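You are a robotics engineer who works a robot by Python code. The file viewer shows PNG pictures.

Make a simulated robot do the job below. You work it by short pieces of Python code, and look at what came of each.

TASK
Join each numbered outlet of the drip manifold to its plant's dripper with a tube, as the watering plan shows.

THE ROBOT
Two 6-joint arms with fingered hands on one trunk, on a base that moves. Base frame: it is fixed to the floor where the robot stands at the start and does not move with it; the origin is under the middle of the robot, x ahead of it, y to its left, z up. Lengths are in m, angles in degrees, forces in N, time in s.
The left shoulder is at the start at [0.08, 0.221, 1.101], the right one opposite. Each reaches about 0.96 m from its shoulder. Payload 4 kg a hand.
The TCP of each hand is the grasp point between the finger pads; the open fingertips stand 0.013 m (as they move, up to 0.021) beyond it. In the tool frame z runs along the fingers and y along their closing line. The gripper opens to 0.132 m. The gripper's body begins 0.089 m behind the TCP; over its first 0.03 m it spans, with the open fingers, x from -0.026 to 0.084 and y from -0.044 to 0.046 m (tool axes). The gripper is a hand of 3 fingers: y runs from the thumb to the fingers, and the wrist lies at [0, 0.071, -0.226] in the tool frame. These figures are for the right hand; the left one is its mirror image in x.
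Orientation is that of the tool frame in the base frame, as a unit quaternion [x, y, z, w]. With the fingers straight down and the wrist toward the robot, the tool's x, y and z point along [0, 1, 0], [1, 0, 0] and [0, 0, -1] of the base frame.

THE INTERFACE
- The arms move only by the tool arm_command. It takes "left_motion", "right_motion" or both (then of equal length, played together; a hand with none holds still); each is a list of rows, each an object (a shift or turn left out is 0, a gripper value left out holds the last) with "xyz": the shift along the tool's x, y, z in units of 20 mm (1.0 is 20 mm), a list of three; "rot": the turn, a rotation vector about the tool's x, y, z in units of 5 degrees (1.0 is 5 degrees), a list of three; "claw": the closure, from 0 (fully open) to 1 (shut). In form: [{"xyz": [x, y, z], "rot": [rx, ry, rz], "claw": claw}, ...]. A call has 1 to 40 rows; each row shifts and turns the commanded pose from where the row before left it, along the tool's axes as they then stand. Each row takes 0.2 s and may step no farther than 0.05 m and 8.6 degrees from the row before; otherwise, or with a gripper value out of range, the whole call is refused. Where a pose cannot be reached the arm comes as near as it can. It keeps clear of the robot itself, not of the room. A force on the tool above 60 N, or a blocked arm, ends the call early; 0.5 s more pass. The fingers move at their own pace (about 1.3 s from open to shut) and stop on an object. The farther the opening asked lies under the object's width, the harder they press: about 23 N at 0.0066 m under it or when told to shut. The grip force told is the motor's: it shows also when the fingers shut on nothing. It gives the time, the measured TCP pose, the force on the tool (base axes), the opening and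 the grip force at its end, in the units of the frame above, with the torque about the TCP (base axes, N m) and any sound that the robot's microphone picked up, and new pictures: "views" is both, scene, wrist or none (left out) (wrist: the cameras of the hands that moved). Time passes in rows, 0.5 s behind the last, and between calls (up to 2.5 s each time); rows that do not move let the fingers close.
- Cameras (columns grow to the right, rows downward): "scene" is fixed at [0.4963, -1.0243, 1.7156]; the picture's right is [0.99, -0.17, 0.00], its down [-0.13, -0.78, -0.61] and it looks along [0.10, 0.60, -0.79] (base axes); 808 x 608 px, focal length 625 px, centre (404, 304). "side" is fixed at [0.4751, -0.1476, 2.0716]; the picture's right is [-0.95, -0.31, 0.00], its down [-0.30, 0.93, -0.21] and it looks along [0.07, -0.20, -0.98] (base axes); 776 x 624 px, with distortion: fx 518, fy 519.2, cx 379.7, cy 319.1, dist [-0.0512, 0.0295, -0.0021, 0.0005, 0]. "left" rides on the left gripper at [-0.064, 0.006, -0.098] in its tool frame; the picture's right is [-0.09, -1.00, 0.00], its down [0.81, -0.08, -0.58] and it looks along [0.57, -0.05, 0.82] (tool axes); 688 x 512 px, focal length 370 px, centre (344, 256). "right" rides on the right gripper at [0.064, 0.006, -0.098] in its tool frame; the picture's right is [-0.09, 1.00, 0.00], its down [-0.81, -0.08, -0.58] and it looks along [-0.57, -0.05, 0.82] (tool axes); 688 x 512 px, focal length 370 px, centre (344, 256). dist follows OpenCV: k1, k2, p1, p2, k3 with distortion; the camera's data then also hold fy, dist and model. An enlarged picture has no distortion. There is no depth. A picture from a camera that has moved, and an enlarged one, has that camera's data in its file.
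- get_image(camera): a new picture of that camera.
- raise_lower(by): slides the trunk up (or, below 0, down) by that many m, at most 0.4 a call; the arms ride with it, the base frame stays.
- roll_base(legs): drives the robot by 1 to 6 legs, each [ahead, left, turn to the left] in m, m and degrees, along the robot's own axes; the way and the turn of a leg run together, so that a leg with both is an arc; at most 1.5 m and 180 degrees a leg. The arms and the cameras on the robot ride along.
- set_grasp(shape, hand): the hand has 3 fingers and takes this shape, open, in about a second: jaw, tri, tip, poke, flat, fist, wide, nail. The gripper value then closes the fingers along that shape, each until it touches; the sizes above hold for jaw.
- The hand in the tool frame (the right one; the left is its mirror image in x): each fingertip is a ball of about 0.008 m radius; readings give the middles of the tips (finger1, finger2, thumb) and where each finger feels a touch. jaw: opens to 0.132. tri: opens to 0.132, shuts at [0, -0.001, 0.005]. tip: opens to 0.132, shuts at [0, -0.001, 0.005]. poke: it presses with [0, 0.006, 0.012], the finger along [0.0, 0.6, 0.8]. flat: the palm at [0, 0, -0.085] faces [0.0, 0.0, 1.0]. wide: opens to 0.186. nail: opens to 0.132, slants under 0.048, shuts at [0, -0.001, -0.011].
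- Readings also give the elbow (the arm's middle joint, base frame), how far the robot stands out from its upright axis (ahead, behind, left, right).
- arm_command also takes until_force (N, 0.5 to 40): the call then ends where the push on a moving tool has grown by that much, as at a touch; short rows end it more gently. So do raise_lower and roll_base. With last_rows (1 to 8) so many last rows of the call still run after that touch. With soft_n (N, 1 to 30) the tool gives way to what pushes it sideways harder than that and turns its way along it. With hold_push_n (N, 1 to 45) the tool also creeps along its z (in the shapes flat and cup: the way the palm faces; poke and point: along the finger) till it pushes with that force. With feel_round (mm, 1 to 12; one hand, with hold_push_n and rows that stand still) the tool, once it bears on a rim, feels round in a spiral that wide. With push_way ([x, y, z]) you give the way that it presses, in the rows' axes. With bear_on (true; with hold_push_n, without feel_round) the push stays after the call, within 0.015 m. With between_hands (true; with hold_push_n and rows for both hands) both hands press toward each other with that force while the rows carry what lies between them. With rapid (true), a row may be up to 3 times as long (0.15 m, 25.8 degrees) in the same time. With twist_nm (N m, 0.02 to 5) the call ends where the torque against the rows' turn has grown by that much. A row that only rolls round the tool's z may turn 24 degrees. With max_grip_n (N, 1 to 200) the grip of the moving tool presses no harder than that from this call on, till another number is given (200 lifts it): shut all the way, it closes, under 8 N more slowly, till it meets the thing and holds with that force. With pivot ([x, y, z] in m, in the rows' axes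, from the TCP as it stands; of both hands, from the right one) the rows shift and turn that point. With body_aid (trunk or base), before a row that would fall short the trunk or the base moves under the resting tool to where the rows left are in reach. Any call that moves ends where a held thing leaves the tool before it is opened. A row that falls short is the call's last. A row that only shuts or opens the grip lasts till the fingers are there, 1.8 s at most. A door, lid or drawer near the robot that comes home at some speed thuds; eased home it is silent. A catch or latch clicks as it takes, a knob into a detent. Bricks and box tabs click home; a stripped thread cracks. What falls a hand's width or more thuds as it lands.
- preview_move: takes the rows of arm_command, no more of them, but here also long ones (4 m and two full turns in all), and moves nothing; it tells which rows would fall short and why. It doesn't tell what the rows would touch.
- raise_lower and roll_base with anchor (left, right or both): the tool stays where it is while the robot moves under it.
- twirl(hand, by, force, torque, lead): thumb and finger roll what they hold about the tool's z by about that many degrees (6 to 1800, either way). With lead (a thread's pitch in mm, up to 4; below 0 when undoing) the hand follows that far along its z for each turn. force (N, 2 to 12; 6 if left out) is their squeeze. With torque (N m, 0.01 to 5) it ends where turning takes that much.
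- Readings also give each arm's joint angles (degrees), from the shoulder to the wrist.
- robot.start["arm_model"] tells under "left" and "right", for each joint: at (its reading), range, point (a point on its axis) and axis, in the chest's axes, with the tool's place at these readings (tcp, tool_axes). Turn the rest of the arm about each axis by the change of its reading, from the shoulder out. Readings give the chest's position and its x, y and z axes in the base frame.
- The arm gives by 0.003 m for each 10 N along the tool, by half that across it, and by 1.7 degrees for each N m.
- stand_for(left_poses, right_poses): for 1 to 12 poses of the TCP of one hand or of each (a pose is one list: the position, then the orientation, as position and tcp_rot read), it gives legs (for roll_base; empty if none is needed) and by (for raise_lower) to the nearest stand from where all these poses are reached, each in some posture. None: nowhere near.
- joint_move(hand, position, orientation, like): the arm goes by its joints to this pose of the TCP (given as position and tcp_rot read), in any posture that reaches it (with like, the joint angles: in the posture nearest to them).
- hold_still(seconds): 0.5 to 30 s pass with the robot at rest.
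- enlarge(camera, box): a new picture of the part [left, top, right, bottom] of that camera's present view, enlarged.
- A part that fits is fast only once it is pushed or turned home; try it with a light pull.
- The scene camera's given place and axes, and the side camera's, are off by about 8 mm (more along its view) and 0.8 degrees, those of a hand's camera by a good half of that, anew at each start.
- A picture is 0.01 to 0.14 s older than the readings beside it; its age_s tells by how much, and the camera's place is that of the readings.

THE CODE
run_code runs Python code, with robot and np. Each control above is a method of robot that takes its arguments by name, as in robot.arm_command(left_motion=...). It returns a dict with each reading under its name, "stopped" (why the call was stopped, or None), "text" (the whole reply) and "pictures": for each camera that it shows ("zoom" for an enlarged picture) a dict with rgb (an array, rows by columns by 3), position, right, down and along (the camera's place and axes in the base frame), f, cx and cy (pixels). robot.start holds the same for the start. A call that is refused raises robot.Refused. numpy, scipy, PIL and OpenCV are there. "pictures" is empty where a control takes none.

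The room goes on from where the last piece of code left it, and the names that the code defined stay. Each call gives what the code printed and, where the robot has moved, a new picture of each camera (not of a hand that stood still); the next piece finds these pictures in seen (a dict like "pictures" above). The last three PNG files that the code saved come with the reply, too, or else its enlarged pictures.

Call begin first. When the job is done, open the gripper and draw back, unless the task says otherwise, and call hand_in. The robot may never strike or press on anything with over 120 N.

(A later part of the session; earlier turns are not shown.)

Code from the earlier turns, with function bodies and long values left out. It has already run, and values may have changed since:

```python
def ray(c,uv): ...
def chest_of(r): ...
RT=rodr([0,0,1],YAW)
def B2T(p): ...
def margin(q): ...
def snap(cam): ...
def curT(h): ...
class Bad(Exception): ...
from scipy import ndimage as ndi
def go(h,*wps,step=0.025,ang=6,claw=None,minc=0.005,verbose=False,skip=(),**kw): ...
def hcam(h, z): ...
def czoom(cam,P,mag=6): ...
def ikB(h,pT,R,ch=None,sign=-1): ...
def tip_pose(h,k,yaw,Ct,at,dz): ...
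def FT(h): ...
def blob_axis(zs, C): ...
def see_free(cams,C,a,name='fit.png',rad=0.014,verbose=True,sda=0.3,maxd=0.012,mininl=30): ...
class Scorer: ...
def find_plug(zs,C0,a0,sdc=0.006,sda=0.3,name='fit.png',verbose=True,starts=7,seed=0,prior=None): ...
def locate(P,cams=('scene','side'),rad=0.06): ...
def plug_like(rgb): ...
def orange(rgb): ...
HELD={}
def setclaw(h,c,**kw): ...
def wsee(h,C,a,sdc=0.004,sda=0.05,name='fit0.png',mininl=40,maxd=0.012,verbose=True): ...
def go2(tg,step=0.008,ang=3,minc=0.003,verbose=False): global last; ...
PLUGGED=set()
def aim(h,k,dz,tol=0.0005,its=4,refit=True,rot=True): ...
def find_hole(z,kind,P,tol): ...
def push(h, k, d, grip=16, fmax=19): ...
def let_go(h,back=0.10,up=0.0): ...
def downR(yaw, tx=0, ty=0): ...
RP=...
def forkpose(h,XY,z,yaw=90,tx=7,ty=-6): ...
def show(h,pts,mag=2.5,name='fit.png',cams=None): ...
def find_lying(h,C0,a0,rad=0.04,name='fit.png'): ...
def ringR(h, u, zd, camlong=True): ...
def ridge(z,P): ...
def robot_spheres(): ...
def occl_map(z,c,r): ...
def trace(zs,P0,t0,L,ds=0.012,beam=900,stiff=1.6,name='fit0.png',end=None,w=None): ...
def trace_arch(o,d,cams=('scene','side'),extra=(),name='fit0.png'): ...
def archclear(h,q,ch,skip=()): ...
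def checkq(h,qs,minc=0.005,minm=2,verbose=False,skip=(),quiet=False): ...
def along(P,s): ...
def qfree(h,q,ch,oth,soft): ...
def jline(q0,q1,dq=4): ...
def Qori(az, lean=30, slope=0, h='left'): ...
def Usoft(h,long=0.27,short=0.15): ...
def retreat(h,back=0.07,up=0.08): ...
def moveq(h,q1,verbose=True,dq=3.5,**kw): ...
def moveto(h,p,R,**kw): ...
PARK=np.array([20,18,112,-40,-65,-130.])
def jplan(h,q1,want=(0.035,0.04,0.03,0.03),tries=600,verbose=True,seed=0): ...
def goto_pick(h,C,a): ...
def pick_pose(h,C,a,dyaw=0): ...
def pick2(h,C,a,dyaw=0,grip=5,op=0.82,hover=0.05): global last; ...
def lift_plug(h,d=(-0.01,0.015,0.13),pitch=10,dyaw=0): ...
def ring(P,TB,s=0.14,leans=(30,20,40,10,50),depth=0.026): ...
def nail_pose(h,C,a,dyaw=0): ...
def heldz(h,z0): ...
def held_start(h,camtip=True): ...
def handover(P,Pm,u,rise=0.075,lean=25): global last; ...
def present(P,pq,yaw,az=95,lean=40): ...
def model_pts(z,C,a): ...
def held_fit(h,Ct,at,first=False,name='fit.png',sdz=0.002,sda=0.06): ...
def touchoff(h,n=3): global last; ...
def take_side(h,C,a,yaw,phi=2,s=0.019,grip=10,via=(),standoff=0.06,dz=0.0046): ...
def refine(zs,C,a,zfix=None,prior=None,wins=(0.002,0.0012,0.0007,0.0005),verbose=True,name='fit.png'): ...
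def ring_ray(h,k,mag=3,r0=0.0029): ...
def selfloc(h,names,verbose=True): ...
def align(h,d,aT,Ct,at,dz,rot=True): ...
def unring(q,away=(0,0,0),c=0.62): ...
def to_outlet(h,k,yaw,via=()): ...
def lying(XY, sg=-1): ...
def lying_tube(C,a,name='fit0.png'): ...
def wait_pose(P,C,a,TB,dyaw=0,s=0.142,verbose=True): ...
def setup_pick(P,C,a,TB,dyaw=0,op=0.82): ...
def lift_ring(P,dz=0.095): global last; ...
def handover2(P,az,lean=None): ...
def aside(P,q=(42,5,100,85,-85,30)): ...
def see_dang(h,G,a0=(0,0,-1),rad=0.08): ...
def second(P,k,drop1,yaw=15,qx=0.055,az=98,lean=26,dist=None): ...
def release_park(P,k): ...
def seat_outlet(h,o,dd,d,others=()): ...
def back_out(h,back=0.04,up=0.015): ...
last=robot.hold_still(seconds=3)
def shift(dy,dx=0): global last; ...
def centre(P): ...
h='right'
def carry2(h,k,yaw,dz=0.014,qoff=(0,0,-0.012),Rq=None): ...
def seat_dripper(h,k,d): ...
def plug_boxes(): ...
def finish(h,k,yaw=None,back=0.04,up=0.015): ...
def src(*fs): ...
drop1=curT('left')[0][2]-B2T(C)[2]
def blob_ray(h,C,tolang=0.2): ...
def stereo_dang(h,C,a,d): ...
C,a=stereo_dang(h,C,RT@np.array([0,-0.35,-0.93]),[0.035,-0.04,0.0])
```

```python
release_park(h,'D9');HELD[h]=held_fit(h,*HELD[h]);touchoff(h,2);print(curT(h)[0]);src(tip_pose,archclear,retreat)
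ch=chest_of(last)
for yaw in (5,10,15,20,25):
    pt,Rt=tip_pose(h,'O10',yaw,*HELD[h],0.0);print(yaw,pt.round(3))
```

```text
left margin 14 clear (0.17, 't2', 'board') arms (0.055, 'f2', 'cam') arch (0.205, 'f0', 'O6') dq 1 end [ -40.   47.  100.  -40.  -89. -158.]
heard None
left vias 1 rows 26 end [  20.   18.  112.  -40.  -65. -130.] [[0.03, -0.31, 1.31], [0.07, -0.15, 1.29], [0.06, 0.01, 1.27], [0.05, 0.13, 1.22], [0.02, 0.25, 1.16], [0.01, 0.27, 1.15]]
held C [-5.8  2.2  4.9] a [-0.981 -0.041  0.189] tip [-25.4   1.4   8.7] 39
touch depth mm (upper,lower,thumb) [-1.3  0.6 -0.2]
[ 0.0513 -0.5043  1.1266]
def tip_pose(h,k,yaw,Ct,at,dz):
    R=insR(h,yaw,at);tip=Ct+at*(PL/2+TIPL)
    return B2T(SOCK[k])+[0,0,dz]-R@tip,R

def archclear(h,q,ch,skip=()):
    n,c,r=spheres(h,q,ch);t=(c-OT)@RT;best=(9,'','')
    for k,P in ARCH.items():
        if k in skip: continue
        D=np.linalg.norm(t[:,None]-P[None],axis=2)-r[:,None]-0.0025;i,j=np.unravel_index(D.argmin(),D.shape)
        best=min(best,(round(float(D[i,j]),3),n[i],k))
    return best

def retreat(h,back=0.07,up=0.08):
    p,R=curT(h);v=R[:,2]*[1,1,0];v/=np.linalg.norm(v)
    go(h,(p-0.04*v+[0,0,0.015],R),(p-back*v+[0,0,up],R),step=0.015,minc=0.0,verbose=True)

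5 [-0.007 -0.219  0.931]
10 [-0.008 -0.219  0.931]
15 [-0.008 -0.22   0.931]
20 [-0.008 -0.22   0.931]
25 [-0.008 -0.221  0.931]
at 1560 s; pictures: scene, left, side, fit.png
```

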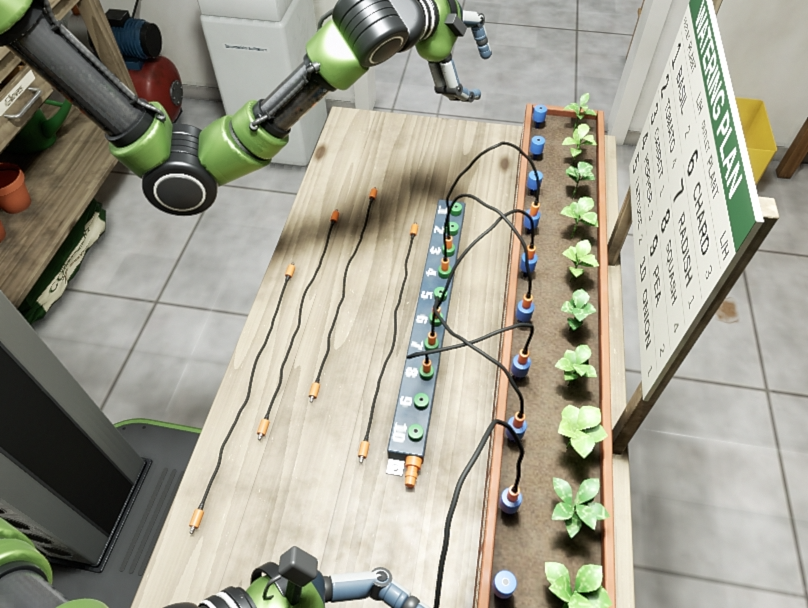

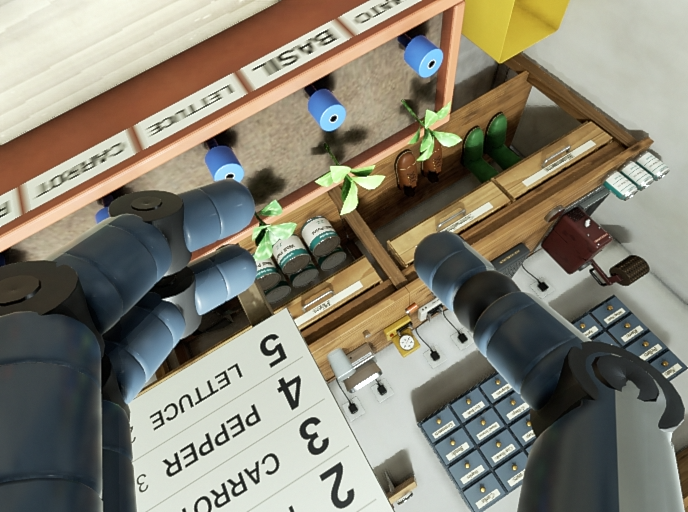

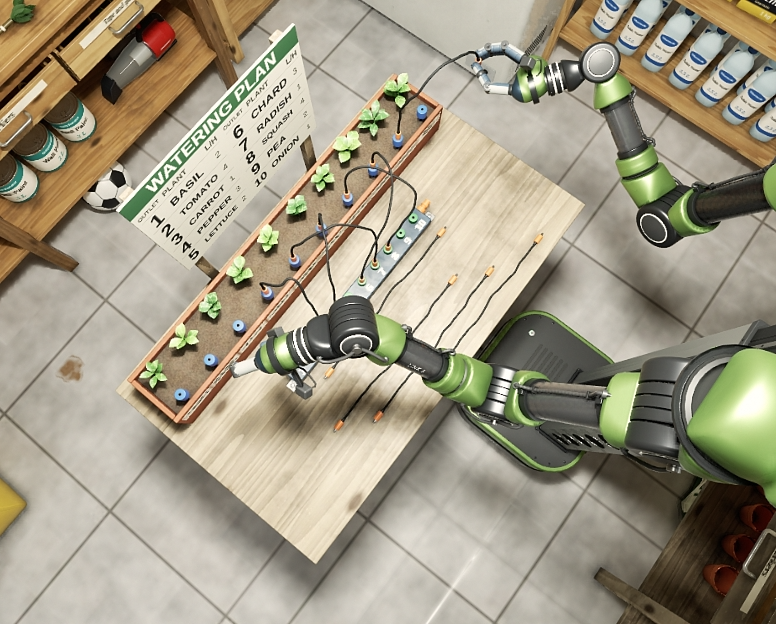

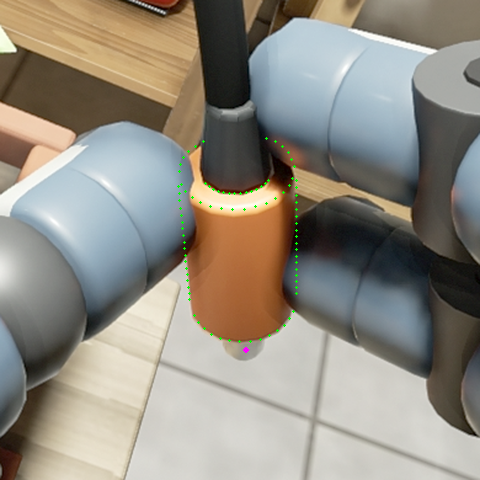

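```python
d=to_outlet(h,'O10',15,via=[(0.0,-0.42,1.08),(-0.03,-0.29,1.02)])
```

```text
right margin 34 clear (0.0209, 'f0', 'outl') arms (0.265, 'ring', 'elbow') arch (0.035, 't0', 'O8') dq 2 end [-19.  -2.  85.  84. -37.   6.]
held C [-5.8  2.2  5. ] a [-0.978 -0.046  0.203] tip [-25.4   1.3   9. ] 39
selfloc ['O10'] [-0.2  0.7  0. ] [0. 0. 0.]
tip-hole [ 2.7 -0.8 12.6] tilt [0.7 0.6]
selfloc ['O10'] [0.1 0.2 0.1] [ 0. -0.  0.]
tip-hole [ 1.2 -0.4  7.2] tilt [ 0.2 -0.3]
held C [-5.8  2.3  4.9] a [-0.979 -0.044  0.199] tip [-25.4   1.4   8.9] 36
selfloc ['O10'] [-0.8 -0.4 -0.7] [-0.  0. -0.]
tip-hole [-1.7 -0.4  9.5] tilt [-0.  -0.5]
selfloc ['O10'] [0.2 1.1 0.3] [ 0. -0.  0.]
tip-hole [ 0.5 -0.3  7.8] tilt [-0.2  0.1]
at 1571 s; pictures: scene, right, side, fit.png
```

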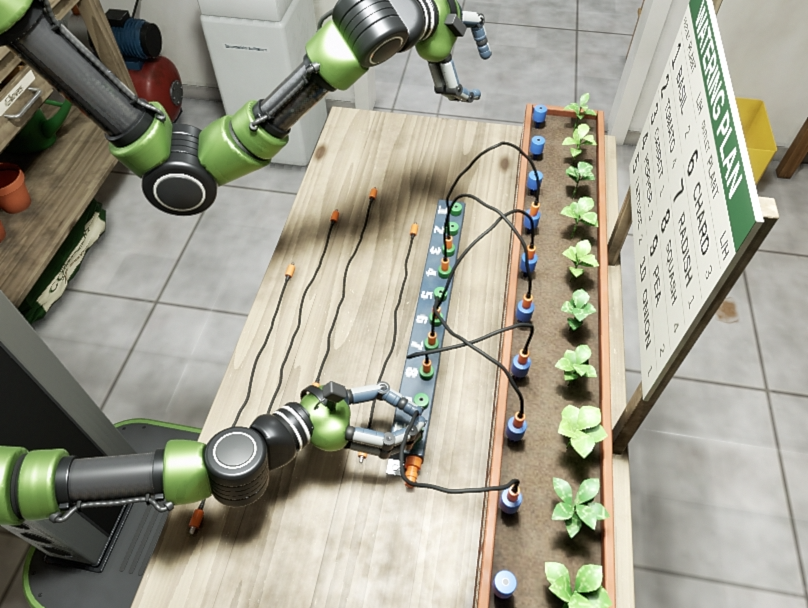

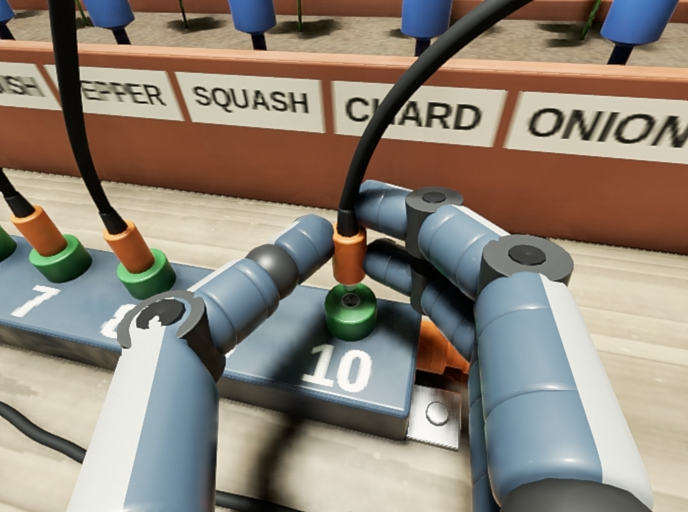

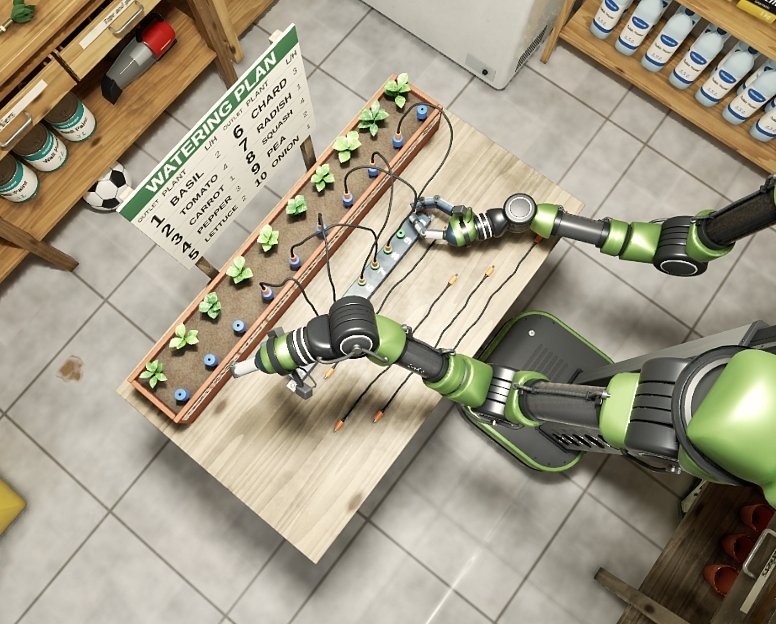

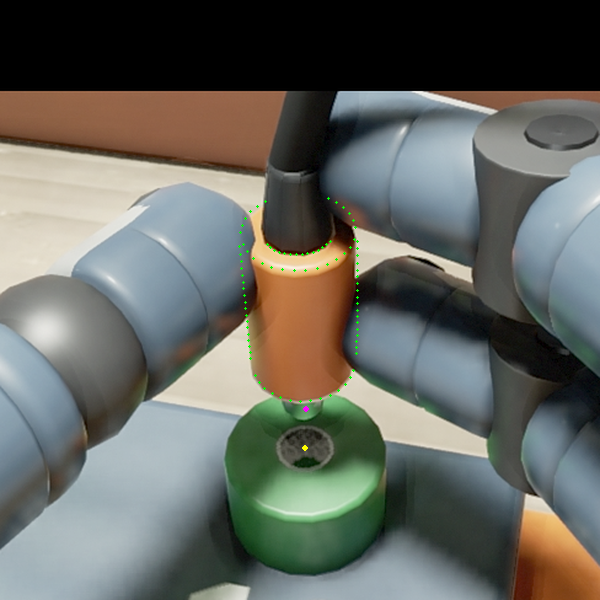

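```python
seat_outlet(h,'O10','D9',d)
```

```text
depth,Fz,Fxy [(-1.5, 1.0, 0.8), (0.8, 2.0, 1.1), (-0.0, 3.2, 0.8), (1.0, 4.1, 0.9), (1.7, 6.9, 1.0), (2.6, 9.2, 2.0), (4.2, 10.1, 1.6), (4.8, 10.9, 2.8), (7.2, 8.8, 2.0)] snap
pressed 11.4 left [-0.6 -1.1  2.8] None
touch after opening None
heard None None
O10 shoulder gap mm -0.2 tilt [ 0.2 -0.5] [69, 50]
right margin 32 clear (0.0311, 'f0', 'manif') arms (0.23, 'ring', 'elbow') arch (0.083, 't0', 'O8') dq 3 end [-22. -20. 115.  63. -39.  32.]
trace score 2.69
[[-0.004 -0.221  0.935]
 [-0.003 -0.237  0.98 ]
 [-0.005 -0.275  1.009]
 [-0.004 -0.318  1.03 ]
 [ 0.005 -0.355  1.058]
 [ 0.037 -0.371  1.089]
 [ 0.082 -0.369  1.098]
 [ 0.115 -0.345  1.077]
 [ 0.125 -0.326  1.035]]
at 1589 s; pictures: scene, right, side, fit.png, fit0.png
```

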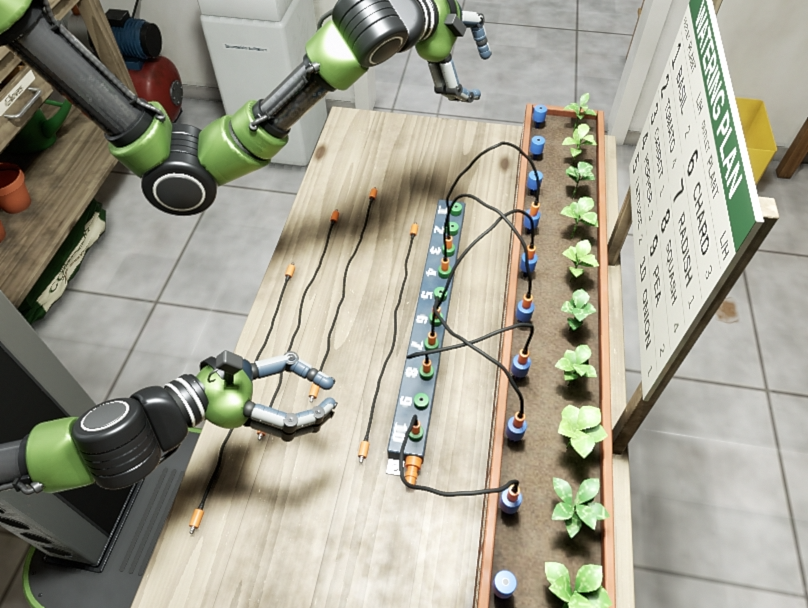

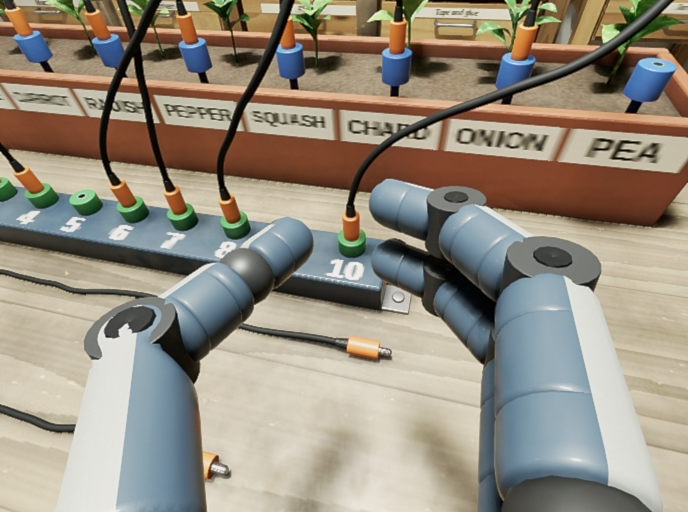

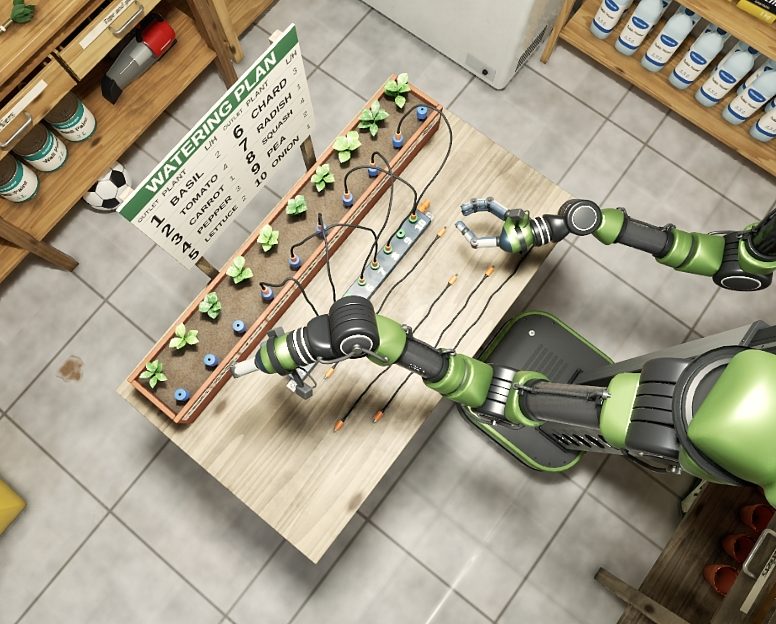

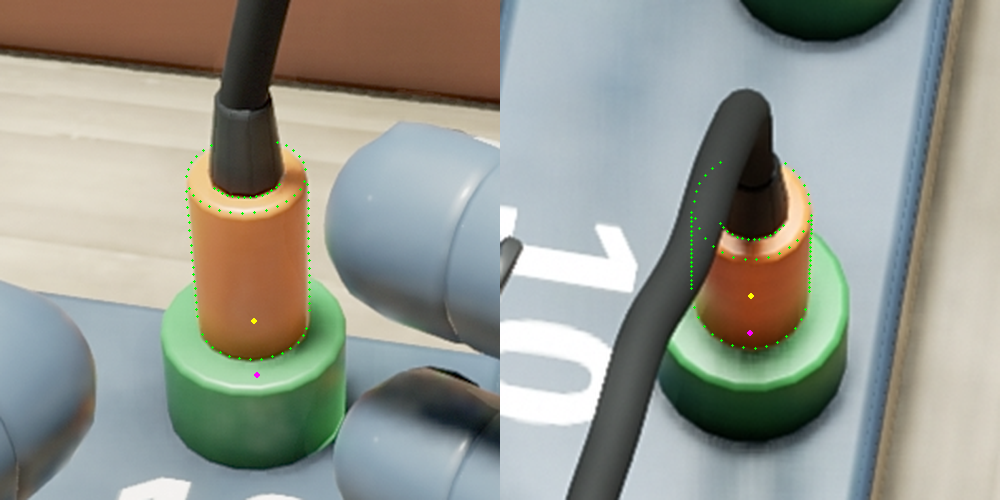

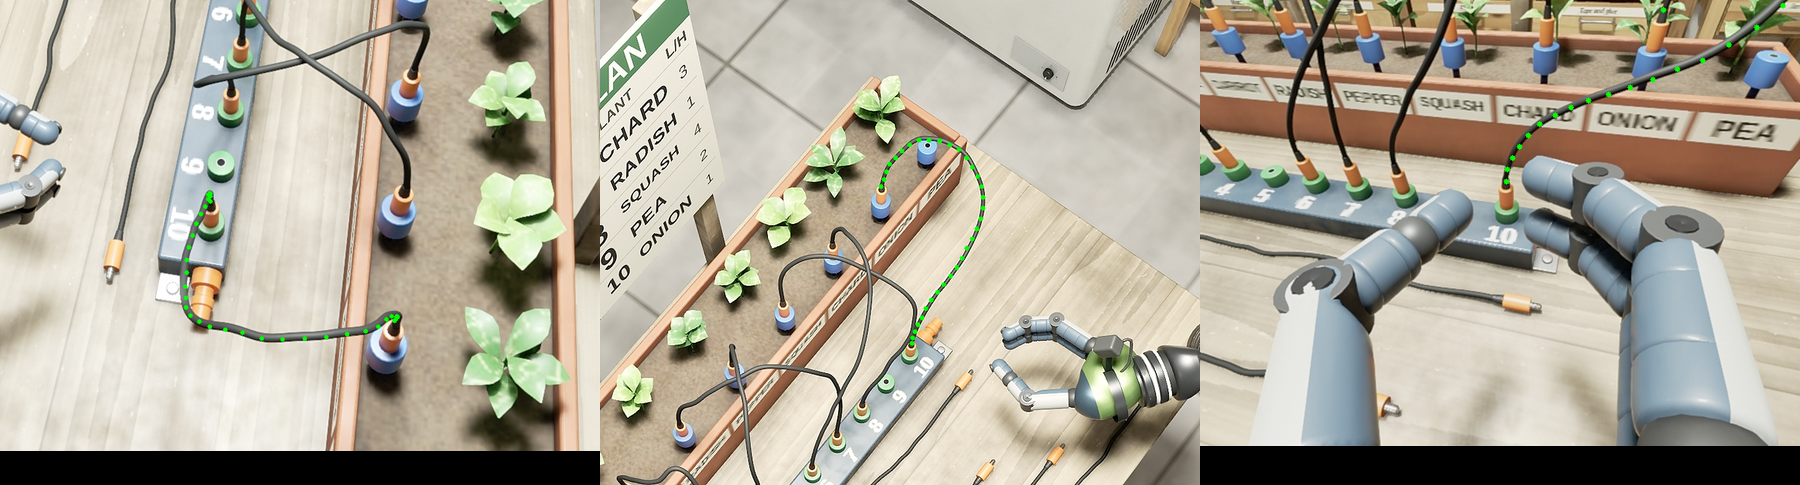

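```python
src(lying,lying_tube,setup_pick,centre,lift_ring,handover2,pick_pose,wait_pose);print(RP,PARK,PLUGGED)
C,a=lying(RP['t3']);TB=lying_tube(C,a);print(np.round(TB[::3],3))
```

```text
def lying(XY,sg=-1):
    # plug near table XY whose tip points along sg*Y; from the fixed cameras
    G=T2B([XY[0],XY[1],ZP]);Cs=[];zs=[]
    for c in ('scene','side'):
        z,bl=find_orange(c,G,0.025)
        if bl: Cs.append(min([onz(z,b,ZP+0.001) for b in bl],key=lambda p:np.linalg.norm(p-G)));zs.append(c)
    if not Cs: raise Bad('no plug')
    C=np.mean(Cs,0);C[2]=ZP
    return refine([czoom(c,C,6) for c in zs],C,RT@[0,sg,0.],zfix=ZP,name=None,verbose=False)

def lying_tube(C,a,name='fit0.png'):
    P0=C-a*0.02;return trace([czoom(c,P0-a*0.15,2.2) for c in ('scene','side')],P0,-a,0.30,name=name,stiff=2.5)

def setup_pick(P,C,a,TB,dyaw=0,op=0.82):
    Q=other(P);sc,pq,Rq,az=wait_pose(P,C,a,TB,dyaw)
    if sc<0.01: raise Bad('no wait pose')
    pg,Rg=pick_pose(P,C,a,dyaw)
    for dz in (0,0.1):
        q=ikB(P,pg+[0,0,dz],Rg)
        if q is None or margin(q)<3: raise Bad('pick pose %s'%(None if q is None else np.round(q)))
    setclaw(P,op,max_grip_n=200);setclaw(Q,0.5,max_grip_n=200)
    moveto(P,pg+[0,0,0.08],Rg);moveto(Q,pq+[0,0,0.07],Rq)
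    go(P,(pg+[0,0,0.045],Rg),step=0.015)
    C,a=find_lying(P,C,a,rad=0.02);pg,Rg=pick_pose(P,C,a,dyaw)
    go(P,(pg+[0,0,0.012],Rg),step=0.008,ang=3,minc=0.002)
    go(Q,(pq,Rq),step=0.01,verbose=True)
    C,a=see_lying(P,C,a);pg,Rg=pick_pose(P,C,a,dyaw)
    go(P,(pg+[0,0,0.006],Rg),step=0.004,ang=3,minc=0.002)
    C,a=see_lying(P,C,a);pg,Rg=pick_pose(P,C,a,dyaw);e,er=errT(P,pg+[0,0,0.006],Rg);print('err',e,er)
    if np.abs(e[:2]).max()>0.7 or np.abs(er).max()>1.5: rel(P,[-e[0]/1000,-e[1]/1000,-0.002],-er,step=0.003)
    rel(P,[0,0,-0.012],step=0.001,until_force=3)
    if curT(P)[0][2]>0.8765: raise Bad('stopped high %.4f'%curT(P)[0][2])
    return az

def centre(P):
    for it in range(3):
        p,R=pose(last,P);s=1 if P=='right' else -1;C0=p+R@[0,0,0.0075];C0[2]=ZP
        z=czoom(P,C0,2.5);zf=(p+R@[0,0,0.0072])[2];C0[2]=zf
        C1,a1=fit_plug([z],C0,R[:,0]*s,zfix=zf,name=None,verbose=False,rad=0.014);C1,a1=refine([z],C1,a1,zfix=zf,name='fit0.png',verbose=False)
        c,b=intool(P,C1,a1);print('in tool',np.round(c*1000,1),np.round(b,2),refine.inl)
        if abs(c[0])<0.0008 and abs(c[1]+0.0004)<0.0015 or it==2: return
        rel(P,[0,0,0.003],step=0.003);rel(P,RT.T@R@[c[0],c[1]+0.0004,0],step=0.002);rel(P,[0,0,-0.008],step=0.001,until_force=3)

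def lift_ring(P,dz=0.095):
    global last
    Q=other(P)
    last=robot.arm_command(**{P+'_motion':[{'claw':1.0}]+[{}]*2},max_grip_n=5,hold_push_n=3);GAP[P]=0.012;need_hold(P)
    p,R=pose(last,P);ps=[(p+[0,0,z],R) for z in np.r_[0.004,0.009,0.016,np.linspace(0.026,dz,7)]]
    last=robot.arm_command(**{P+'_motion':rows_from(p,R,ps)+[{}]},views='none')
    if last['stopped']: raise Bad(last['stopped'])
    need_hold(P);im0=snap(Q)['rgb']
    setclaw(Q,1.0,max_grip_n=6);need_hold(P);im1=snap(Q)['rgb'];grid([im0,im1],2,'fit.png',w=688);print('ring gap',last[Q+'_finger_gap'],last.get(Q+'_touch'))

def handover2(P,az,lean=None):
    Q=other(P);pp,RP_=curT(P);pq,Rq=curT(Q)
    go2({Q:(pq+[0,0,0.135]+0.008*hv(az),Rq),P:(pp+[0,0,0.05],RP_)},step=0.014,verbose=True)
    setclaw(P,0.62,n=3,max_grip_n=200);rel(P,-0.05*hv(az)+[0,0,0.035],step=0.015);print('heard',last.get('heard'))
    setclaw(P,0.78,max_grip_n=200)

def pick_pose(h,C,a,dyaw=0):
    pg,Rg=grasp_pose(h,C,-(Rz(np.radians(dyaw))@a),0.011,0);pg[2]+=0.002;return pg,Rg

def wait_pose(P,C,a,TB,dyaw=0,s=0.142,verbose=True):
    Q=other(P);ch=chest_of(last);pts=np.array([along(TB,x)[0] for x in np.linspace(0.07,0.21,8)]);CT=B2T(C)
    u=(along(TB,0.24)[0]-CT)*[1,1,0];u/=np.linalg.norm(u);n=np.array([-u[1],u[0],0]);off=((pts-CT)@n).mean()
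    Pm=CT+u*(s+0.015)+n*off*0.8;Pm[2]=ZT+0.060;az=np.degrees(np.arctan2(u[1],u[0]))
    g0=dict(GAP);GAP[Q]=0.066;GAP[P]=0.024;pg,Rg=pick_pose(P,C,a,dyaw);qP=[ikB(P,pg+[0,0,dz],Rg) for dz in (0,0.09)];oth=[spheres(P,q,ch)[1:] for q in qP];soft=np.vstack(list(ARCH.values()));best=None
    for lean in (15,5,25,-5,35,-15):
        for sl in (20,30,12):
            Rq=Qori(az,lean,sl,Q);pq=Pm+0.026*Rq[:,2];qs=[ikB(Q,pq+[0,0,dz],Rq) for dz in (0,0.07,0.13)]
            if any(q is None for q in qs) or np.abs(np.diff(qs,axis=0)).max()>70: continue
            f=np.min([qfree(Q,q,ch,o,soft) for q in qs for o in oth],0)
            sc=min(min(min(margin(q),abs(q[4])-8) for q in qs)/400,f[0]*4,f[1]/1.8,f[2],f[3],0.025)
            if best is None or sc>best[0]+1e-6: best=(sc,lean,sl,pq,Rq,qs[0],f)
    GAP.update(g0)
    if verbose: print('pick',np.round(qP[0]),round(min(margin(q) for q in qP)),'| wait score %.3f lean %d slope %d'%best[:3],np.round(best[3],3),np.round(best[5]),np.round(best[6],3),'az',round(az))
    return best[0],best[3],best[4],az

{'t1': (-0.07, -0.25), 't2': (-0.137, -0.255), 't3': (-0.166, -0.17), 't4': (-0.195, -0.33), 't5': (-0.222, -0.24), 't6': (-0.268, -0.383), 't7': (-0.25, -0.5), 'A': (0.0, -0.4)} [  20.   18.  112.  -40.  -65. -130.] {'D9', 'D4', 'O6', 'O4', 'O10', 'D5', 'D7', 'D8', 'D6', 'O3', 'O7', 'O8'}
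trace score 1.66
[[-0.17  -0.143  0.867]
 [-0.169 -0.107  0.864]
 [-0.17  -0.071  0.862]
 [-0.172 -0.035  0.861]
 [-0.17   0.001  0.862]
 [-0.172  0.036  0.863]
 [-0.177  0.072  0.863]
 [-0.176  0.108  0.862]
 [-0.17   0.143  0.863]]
at 1589 s; pictures: fit0.png
```

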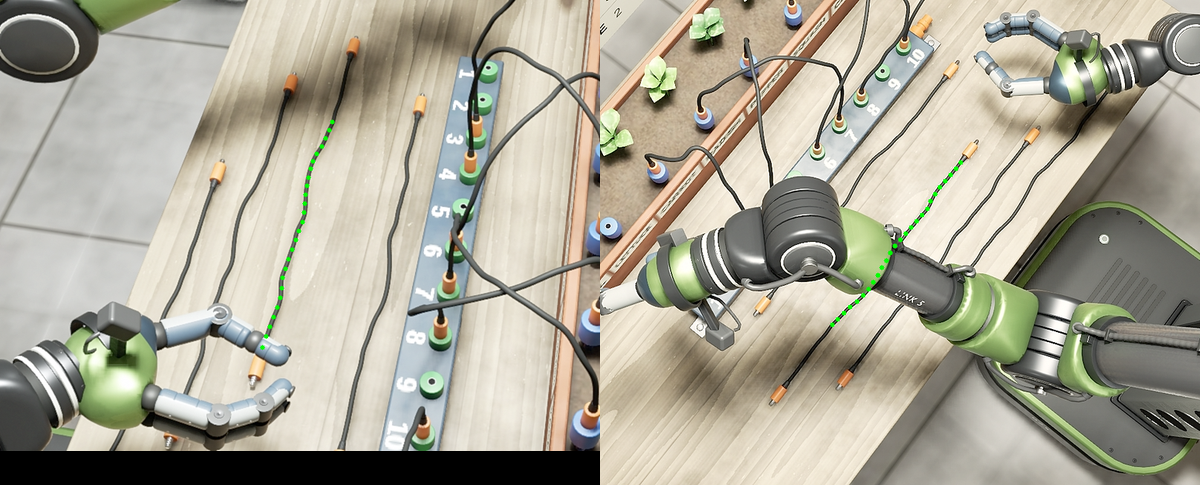

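```python
LT={}
for t in ('t3','t5','t6'):
    try:
        C,a=lying(RP[t]);TB=lying_tube(C,a,name=None);LT[t]=(C,a,TB);print(t,np.round(B2T(C),3),np.round(RT.T@a,2));wait_pose('right',C,a,TB)
    except Exception as e: print(t,'fail',repr(e))
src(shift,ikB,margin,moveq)
```

```text
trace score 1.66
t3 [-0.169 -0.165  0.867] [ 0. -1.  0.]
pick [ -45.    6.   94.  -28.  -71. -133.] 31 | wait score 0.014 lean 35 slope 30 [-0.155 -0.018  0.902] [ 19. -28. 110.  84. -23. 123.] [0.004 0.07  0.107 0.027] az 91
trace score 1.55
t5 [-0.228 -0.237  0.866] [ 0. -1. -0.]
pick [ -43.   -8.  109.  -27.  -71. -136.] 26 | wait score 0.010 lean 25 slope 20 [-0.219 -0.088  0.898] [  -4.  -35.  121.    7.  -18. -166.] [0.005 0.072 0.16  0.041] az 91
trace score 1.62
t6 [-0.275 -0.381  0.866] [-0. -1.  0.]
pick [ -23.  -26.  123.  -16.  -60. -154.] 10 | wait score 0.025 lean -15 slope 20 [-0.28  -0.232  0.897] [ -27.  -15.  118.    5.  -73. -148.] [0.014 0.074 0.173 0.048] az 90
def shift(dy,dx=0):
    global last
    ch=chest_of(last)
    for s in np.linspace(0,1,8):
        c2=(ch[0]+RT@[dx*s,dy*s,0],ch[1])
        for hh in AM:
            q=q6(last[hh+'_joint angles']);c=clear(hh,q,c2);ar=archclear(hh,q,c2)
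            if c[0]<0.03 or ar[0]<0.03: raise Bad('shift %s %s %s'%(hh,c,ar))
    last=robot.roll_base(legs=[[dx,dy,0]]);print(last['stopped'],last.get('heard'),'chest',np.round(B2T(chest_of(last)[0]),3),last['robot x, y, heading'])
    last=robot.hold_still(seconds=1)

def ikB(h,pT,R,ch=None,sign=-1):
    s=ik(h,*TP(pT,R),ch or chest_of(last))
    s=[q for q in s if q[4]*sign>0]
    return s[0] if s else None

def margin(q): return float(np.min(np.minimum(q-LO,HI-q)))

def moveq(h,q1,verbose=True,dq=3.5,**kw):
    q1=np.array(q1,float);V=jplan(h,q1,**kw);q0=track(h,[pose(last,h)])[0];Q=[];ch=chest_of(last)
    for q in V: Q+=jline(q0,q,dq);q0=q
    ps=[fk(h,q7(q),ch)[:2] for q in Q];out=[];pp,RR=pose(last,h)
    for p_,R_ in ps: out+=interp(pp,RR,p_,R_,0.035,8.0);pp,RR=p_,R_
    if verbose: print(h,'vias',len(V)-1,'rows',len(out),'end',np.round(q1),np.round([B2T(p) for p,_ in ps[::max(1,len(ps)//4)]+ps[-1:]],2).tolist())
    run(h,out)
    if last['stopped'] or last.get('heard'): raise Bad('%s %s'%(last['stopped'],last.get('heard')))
at 1589 s; pictures: 2343_zoom.png, 2344_zoom.png, 2345_zoom.png
```

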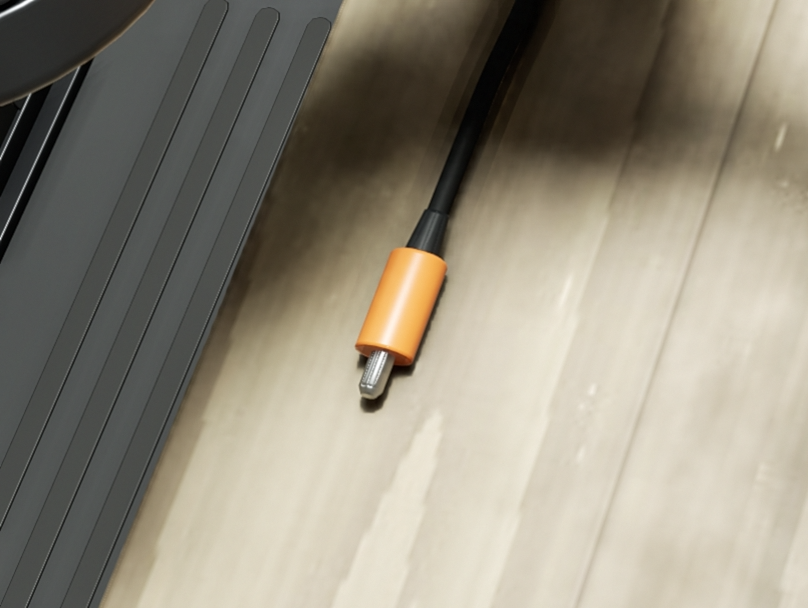

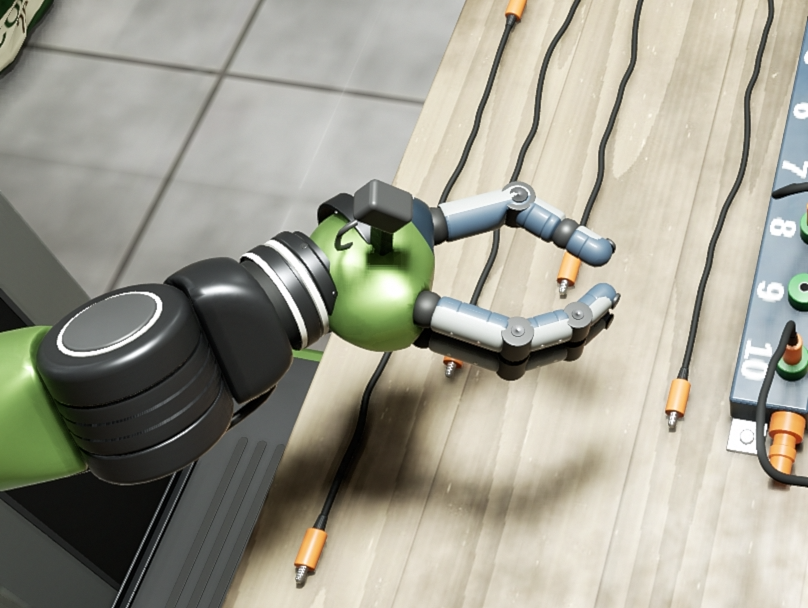

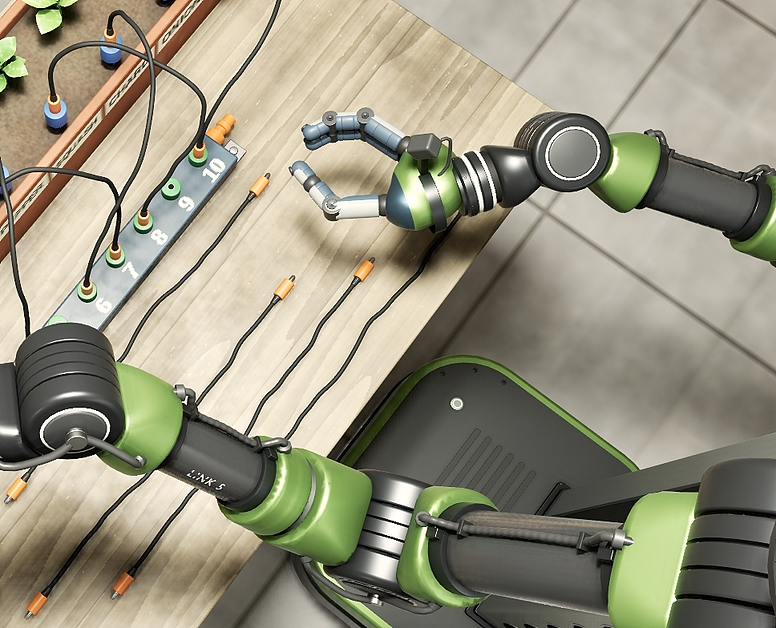

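```python
p,R=curT('right');go('right',(p+[-0.05,-0.02,0.03],R),verbose=True)
shift(-0.09)
C,a=lying(RP['t6']);TB=lying_tube(C,a);print(np.round(B2T(C),3),np.round(RT.T@a,2));wait_pose('right',C,a,TB)
for pq,az_ in (([0,-0.575,1.31],92),([0.13,-0.52,1.25],92),([0.055,-0.494,1.235],95)):
    print(np.round(ikB('left',np.array(pq),Qori(az_,40 if az_==92 else 26,0,'left'))))
```

```text
right margin 21 clear (0.1412, 'f0', 'manif') arms (0.226, 'ring', 'elbow') arch (0.108, 'f0', 'O10') dq 4 end [-22. -29. 126.  62. -40.  34.]
None None chest [-0.617 -0.326  1.447] [-0.0512, -0.5362, -20.5]
trace score 1.59
[-0.274 -0.381  0.866] [-0.01 -1.    0.  ]
pick [ -41.  -19.  118.  -27.  -69. -136.] 16 | wait score 0.020 lean -15 slope 12 [-0.279 -0.229  0.895] [ -15.  -18.  122.    4.  -77. -162.] [0.013 0.07  0.172 0.054] az 89
[ -54.   49.   84.  -59.  -74. -141.]
[ -41.   50.   69.  -54.  -58. -135.]
[ -42.   47.   82.  -44.  -77. -144.]
at 1593 s; pictures: scene, right, left, side, fit0.png
```

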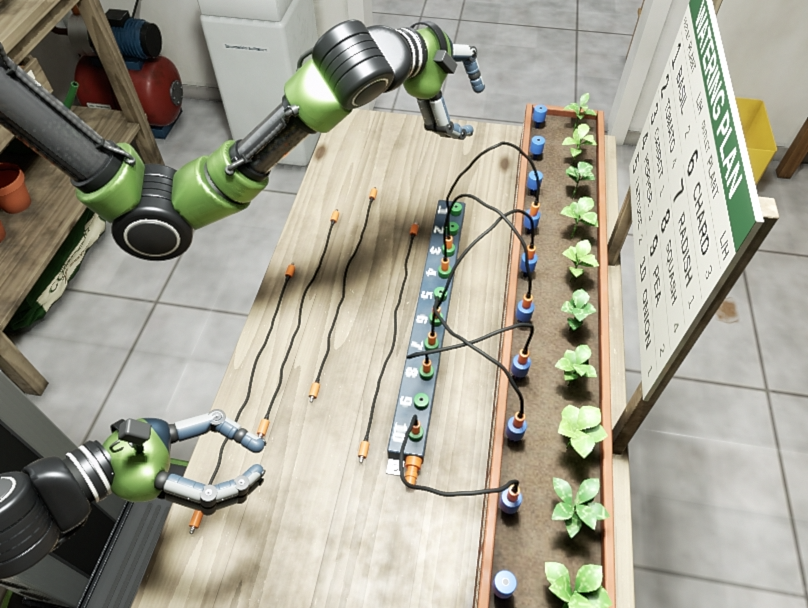

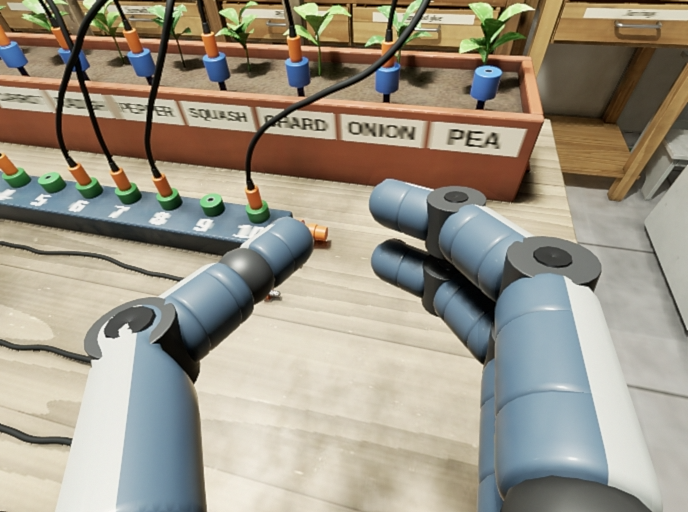

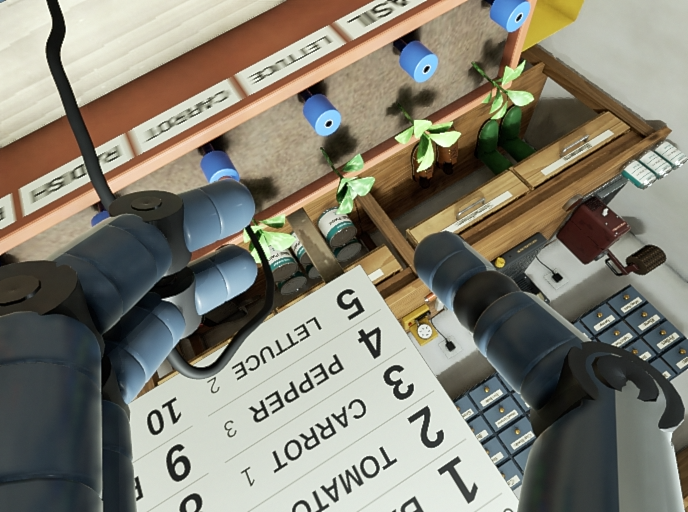

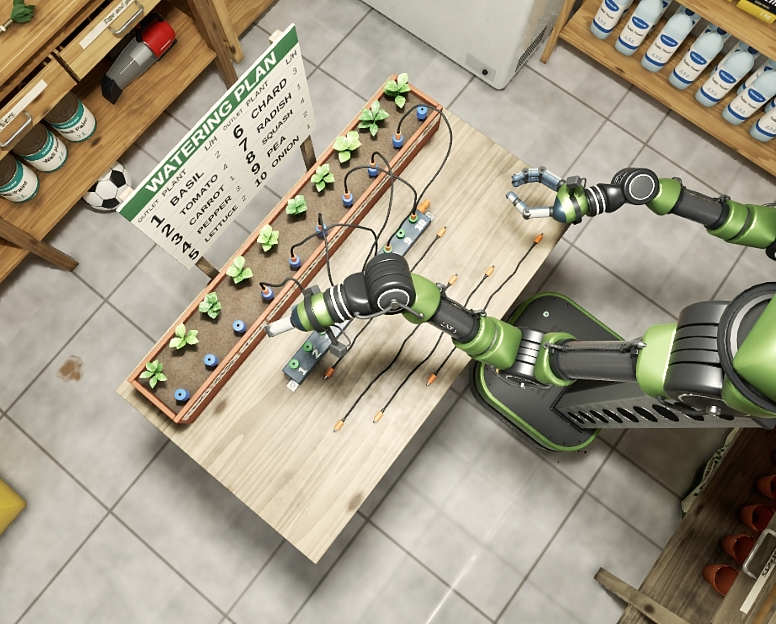

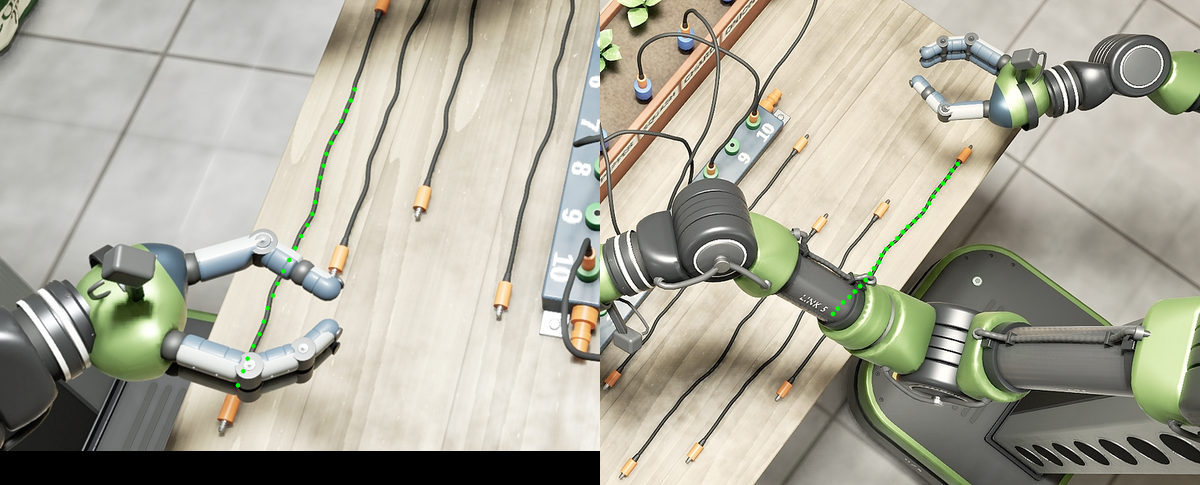

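```python
az=setup_pick('right',C,a,TB);centre('right')
```

```text
pick [ -41.  -19.  118.  -27.  -69. -136.] 16 | wait score 0.020 lean -15 slope 12 [-0.279 -0.229  0.895] [ -15.  -18.  122.    4.  -77. -162.] [0.013 0.07  0.172 0.054] az 89
right vias 0 rows 51 end [ -41.  -16.  130.  -25.  -82. -143.] [[-0.17, -0.35, 1.05], [-0.19, -0.29, 1.09], [-0.25, -0.24, 1.05], [-0.28, -0.26, 0.98], [-0.28, -0.36, 0.95], [-0.27, -0.38, 0.96]]
left vias 2 rows 29 end [ -15.  -15.  132.    4.  -89. -161.] [[-0.01, 0.17, 1.15], [-0.09, 0.14, 1.08], [-0.11, -0.02, 1.01], [-0.2, -0.15, 0.97], [-0.28, -0.23, 0.97], [-0.28, -0.23, 0.97]]
refined C [-0.2744 -0.3817  0.8665] a [-0.007 -1.     0.   ] inl [40]
left margin 10 clear (0.0133, 't0', 'table') arms (0.074, 'wrist', 'wrist') arch (0.175, 'ring', 'O8') dq 2 end [ -15.  -18.  122.    4.  -77. -162.]
refined C [-0.2737 -0.3813  0.8665] a [-0.009 -1.     0.   ] inl [51]
refined C [-0.2749 -0.3812  0.8665] a [-0.003 -1.     0.   ] inl [44]
err [-0.7 -0.2  0. ] [-0.36 -0.31 -0.26]
stopped: stopped in row 13 (right hand): the force on the tool changed by as much as was asked; the commanded pose now lies on the row's line, as far along as the tool got
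in tool [-0.4  0.1  7.2] [1. 0. 0.] [41]
at 1620 s; pictures: scene, right, left, side, fit.png, fit0.png
```

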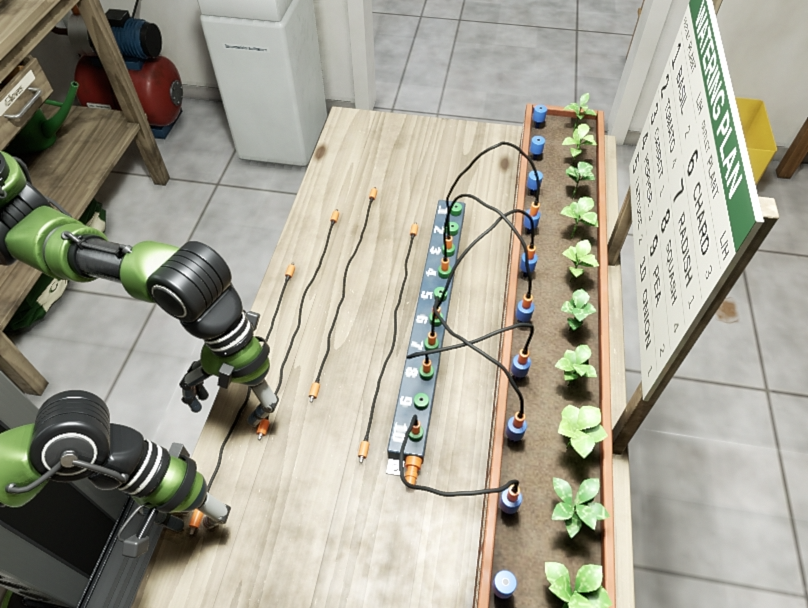

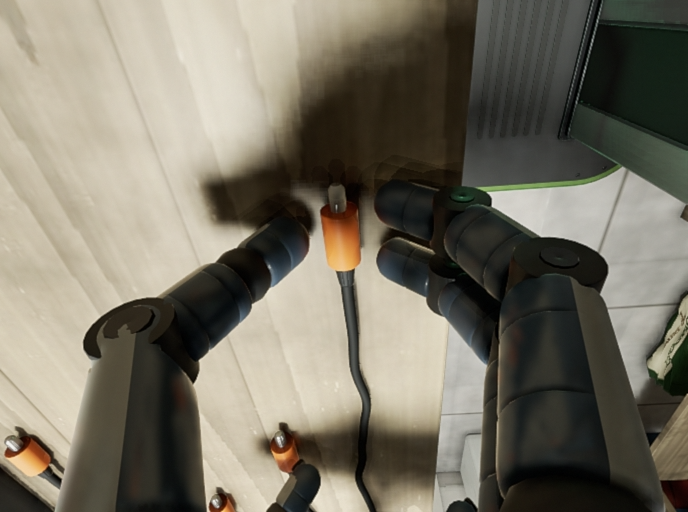

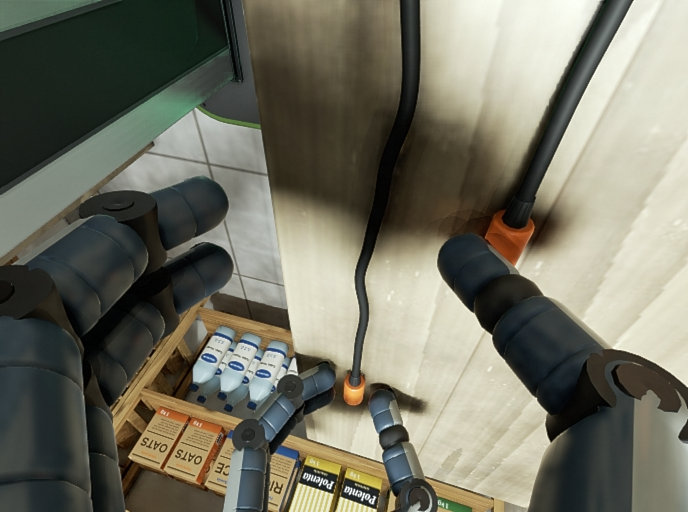

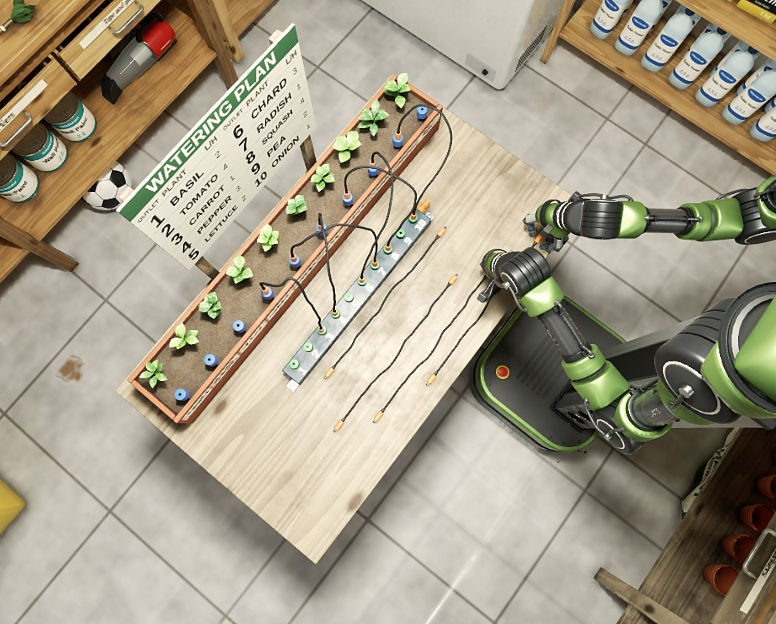

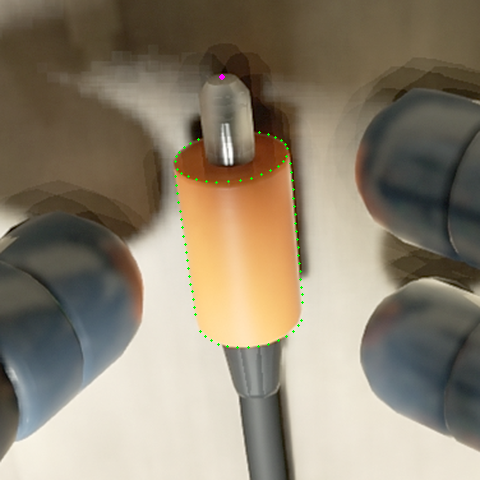

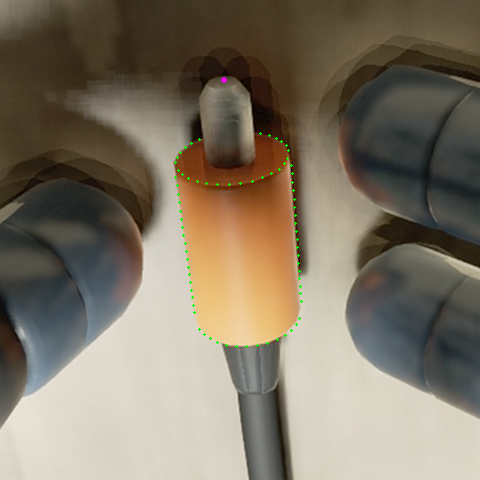

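```python
lift_ring('right',0.105)
```

```text
ring gap 0.0002 None
at 1627 s; pictures: scene, right, left, side, fit.png
```

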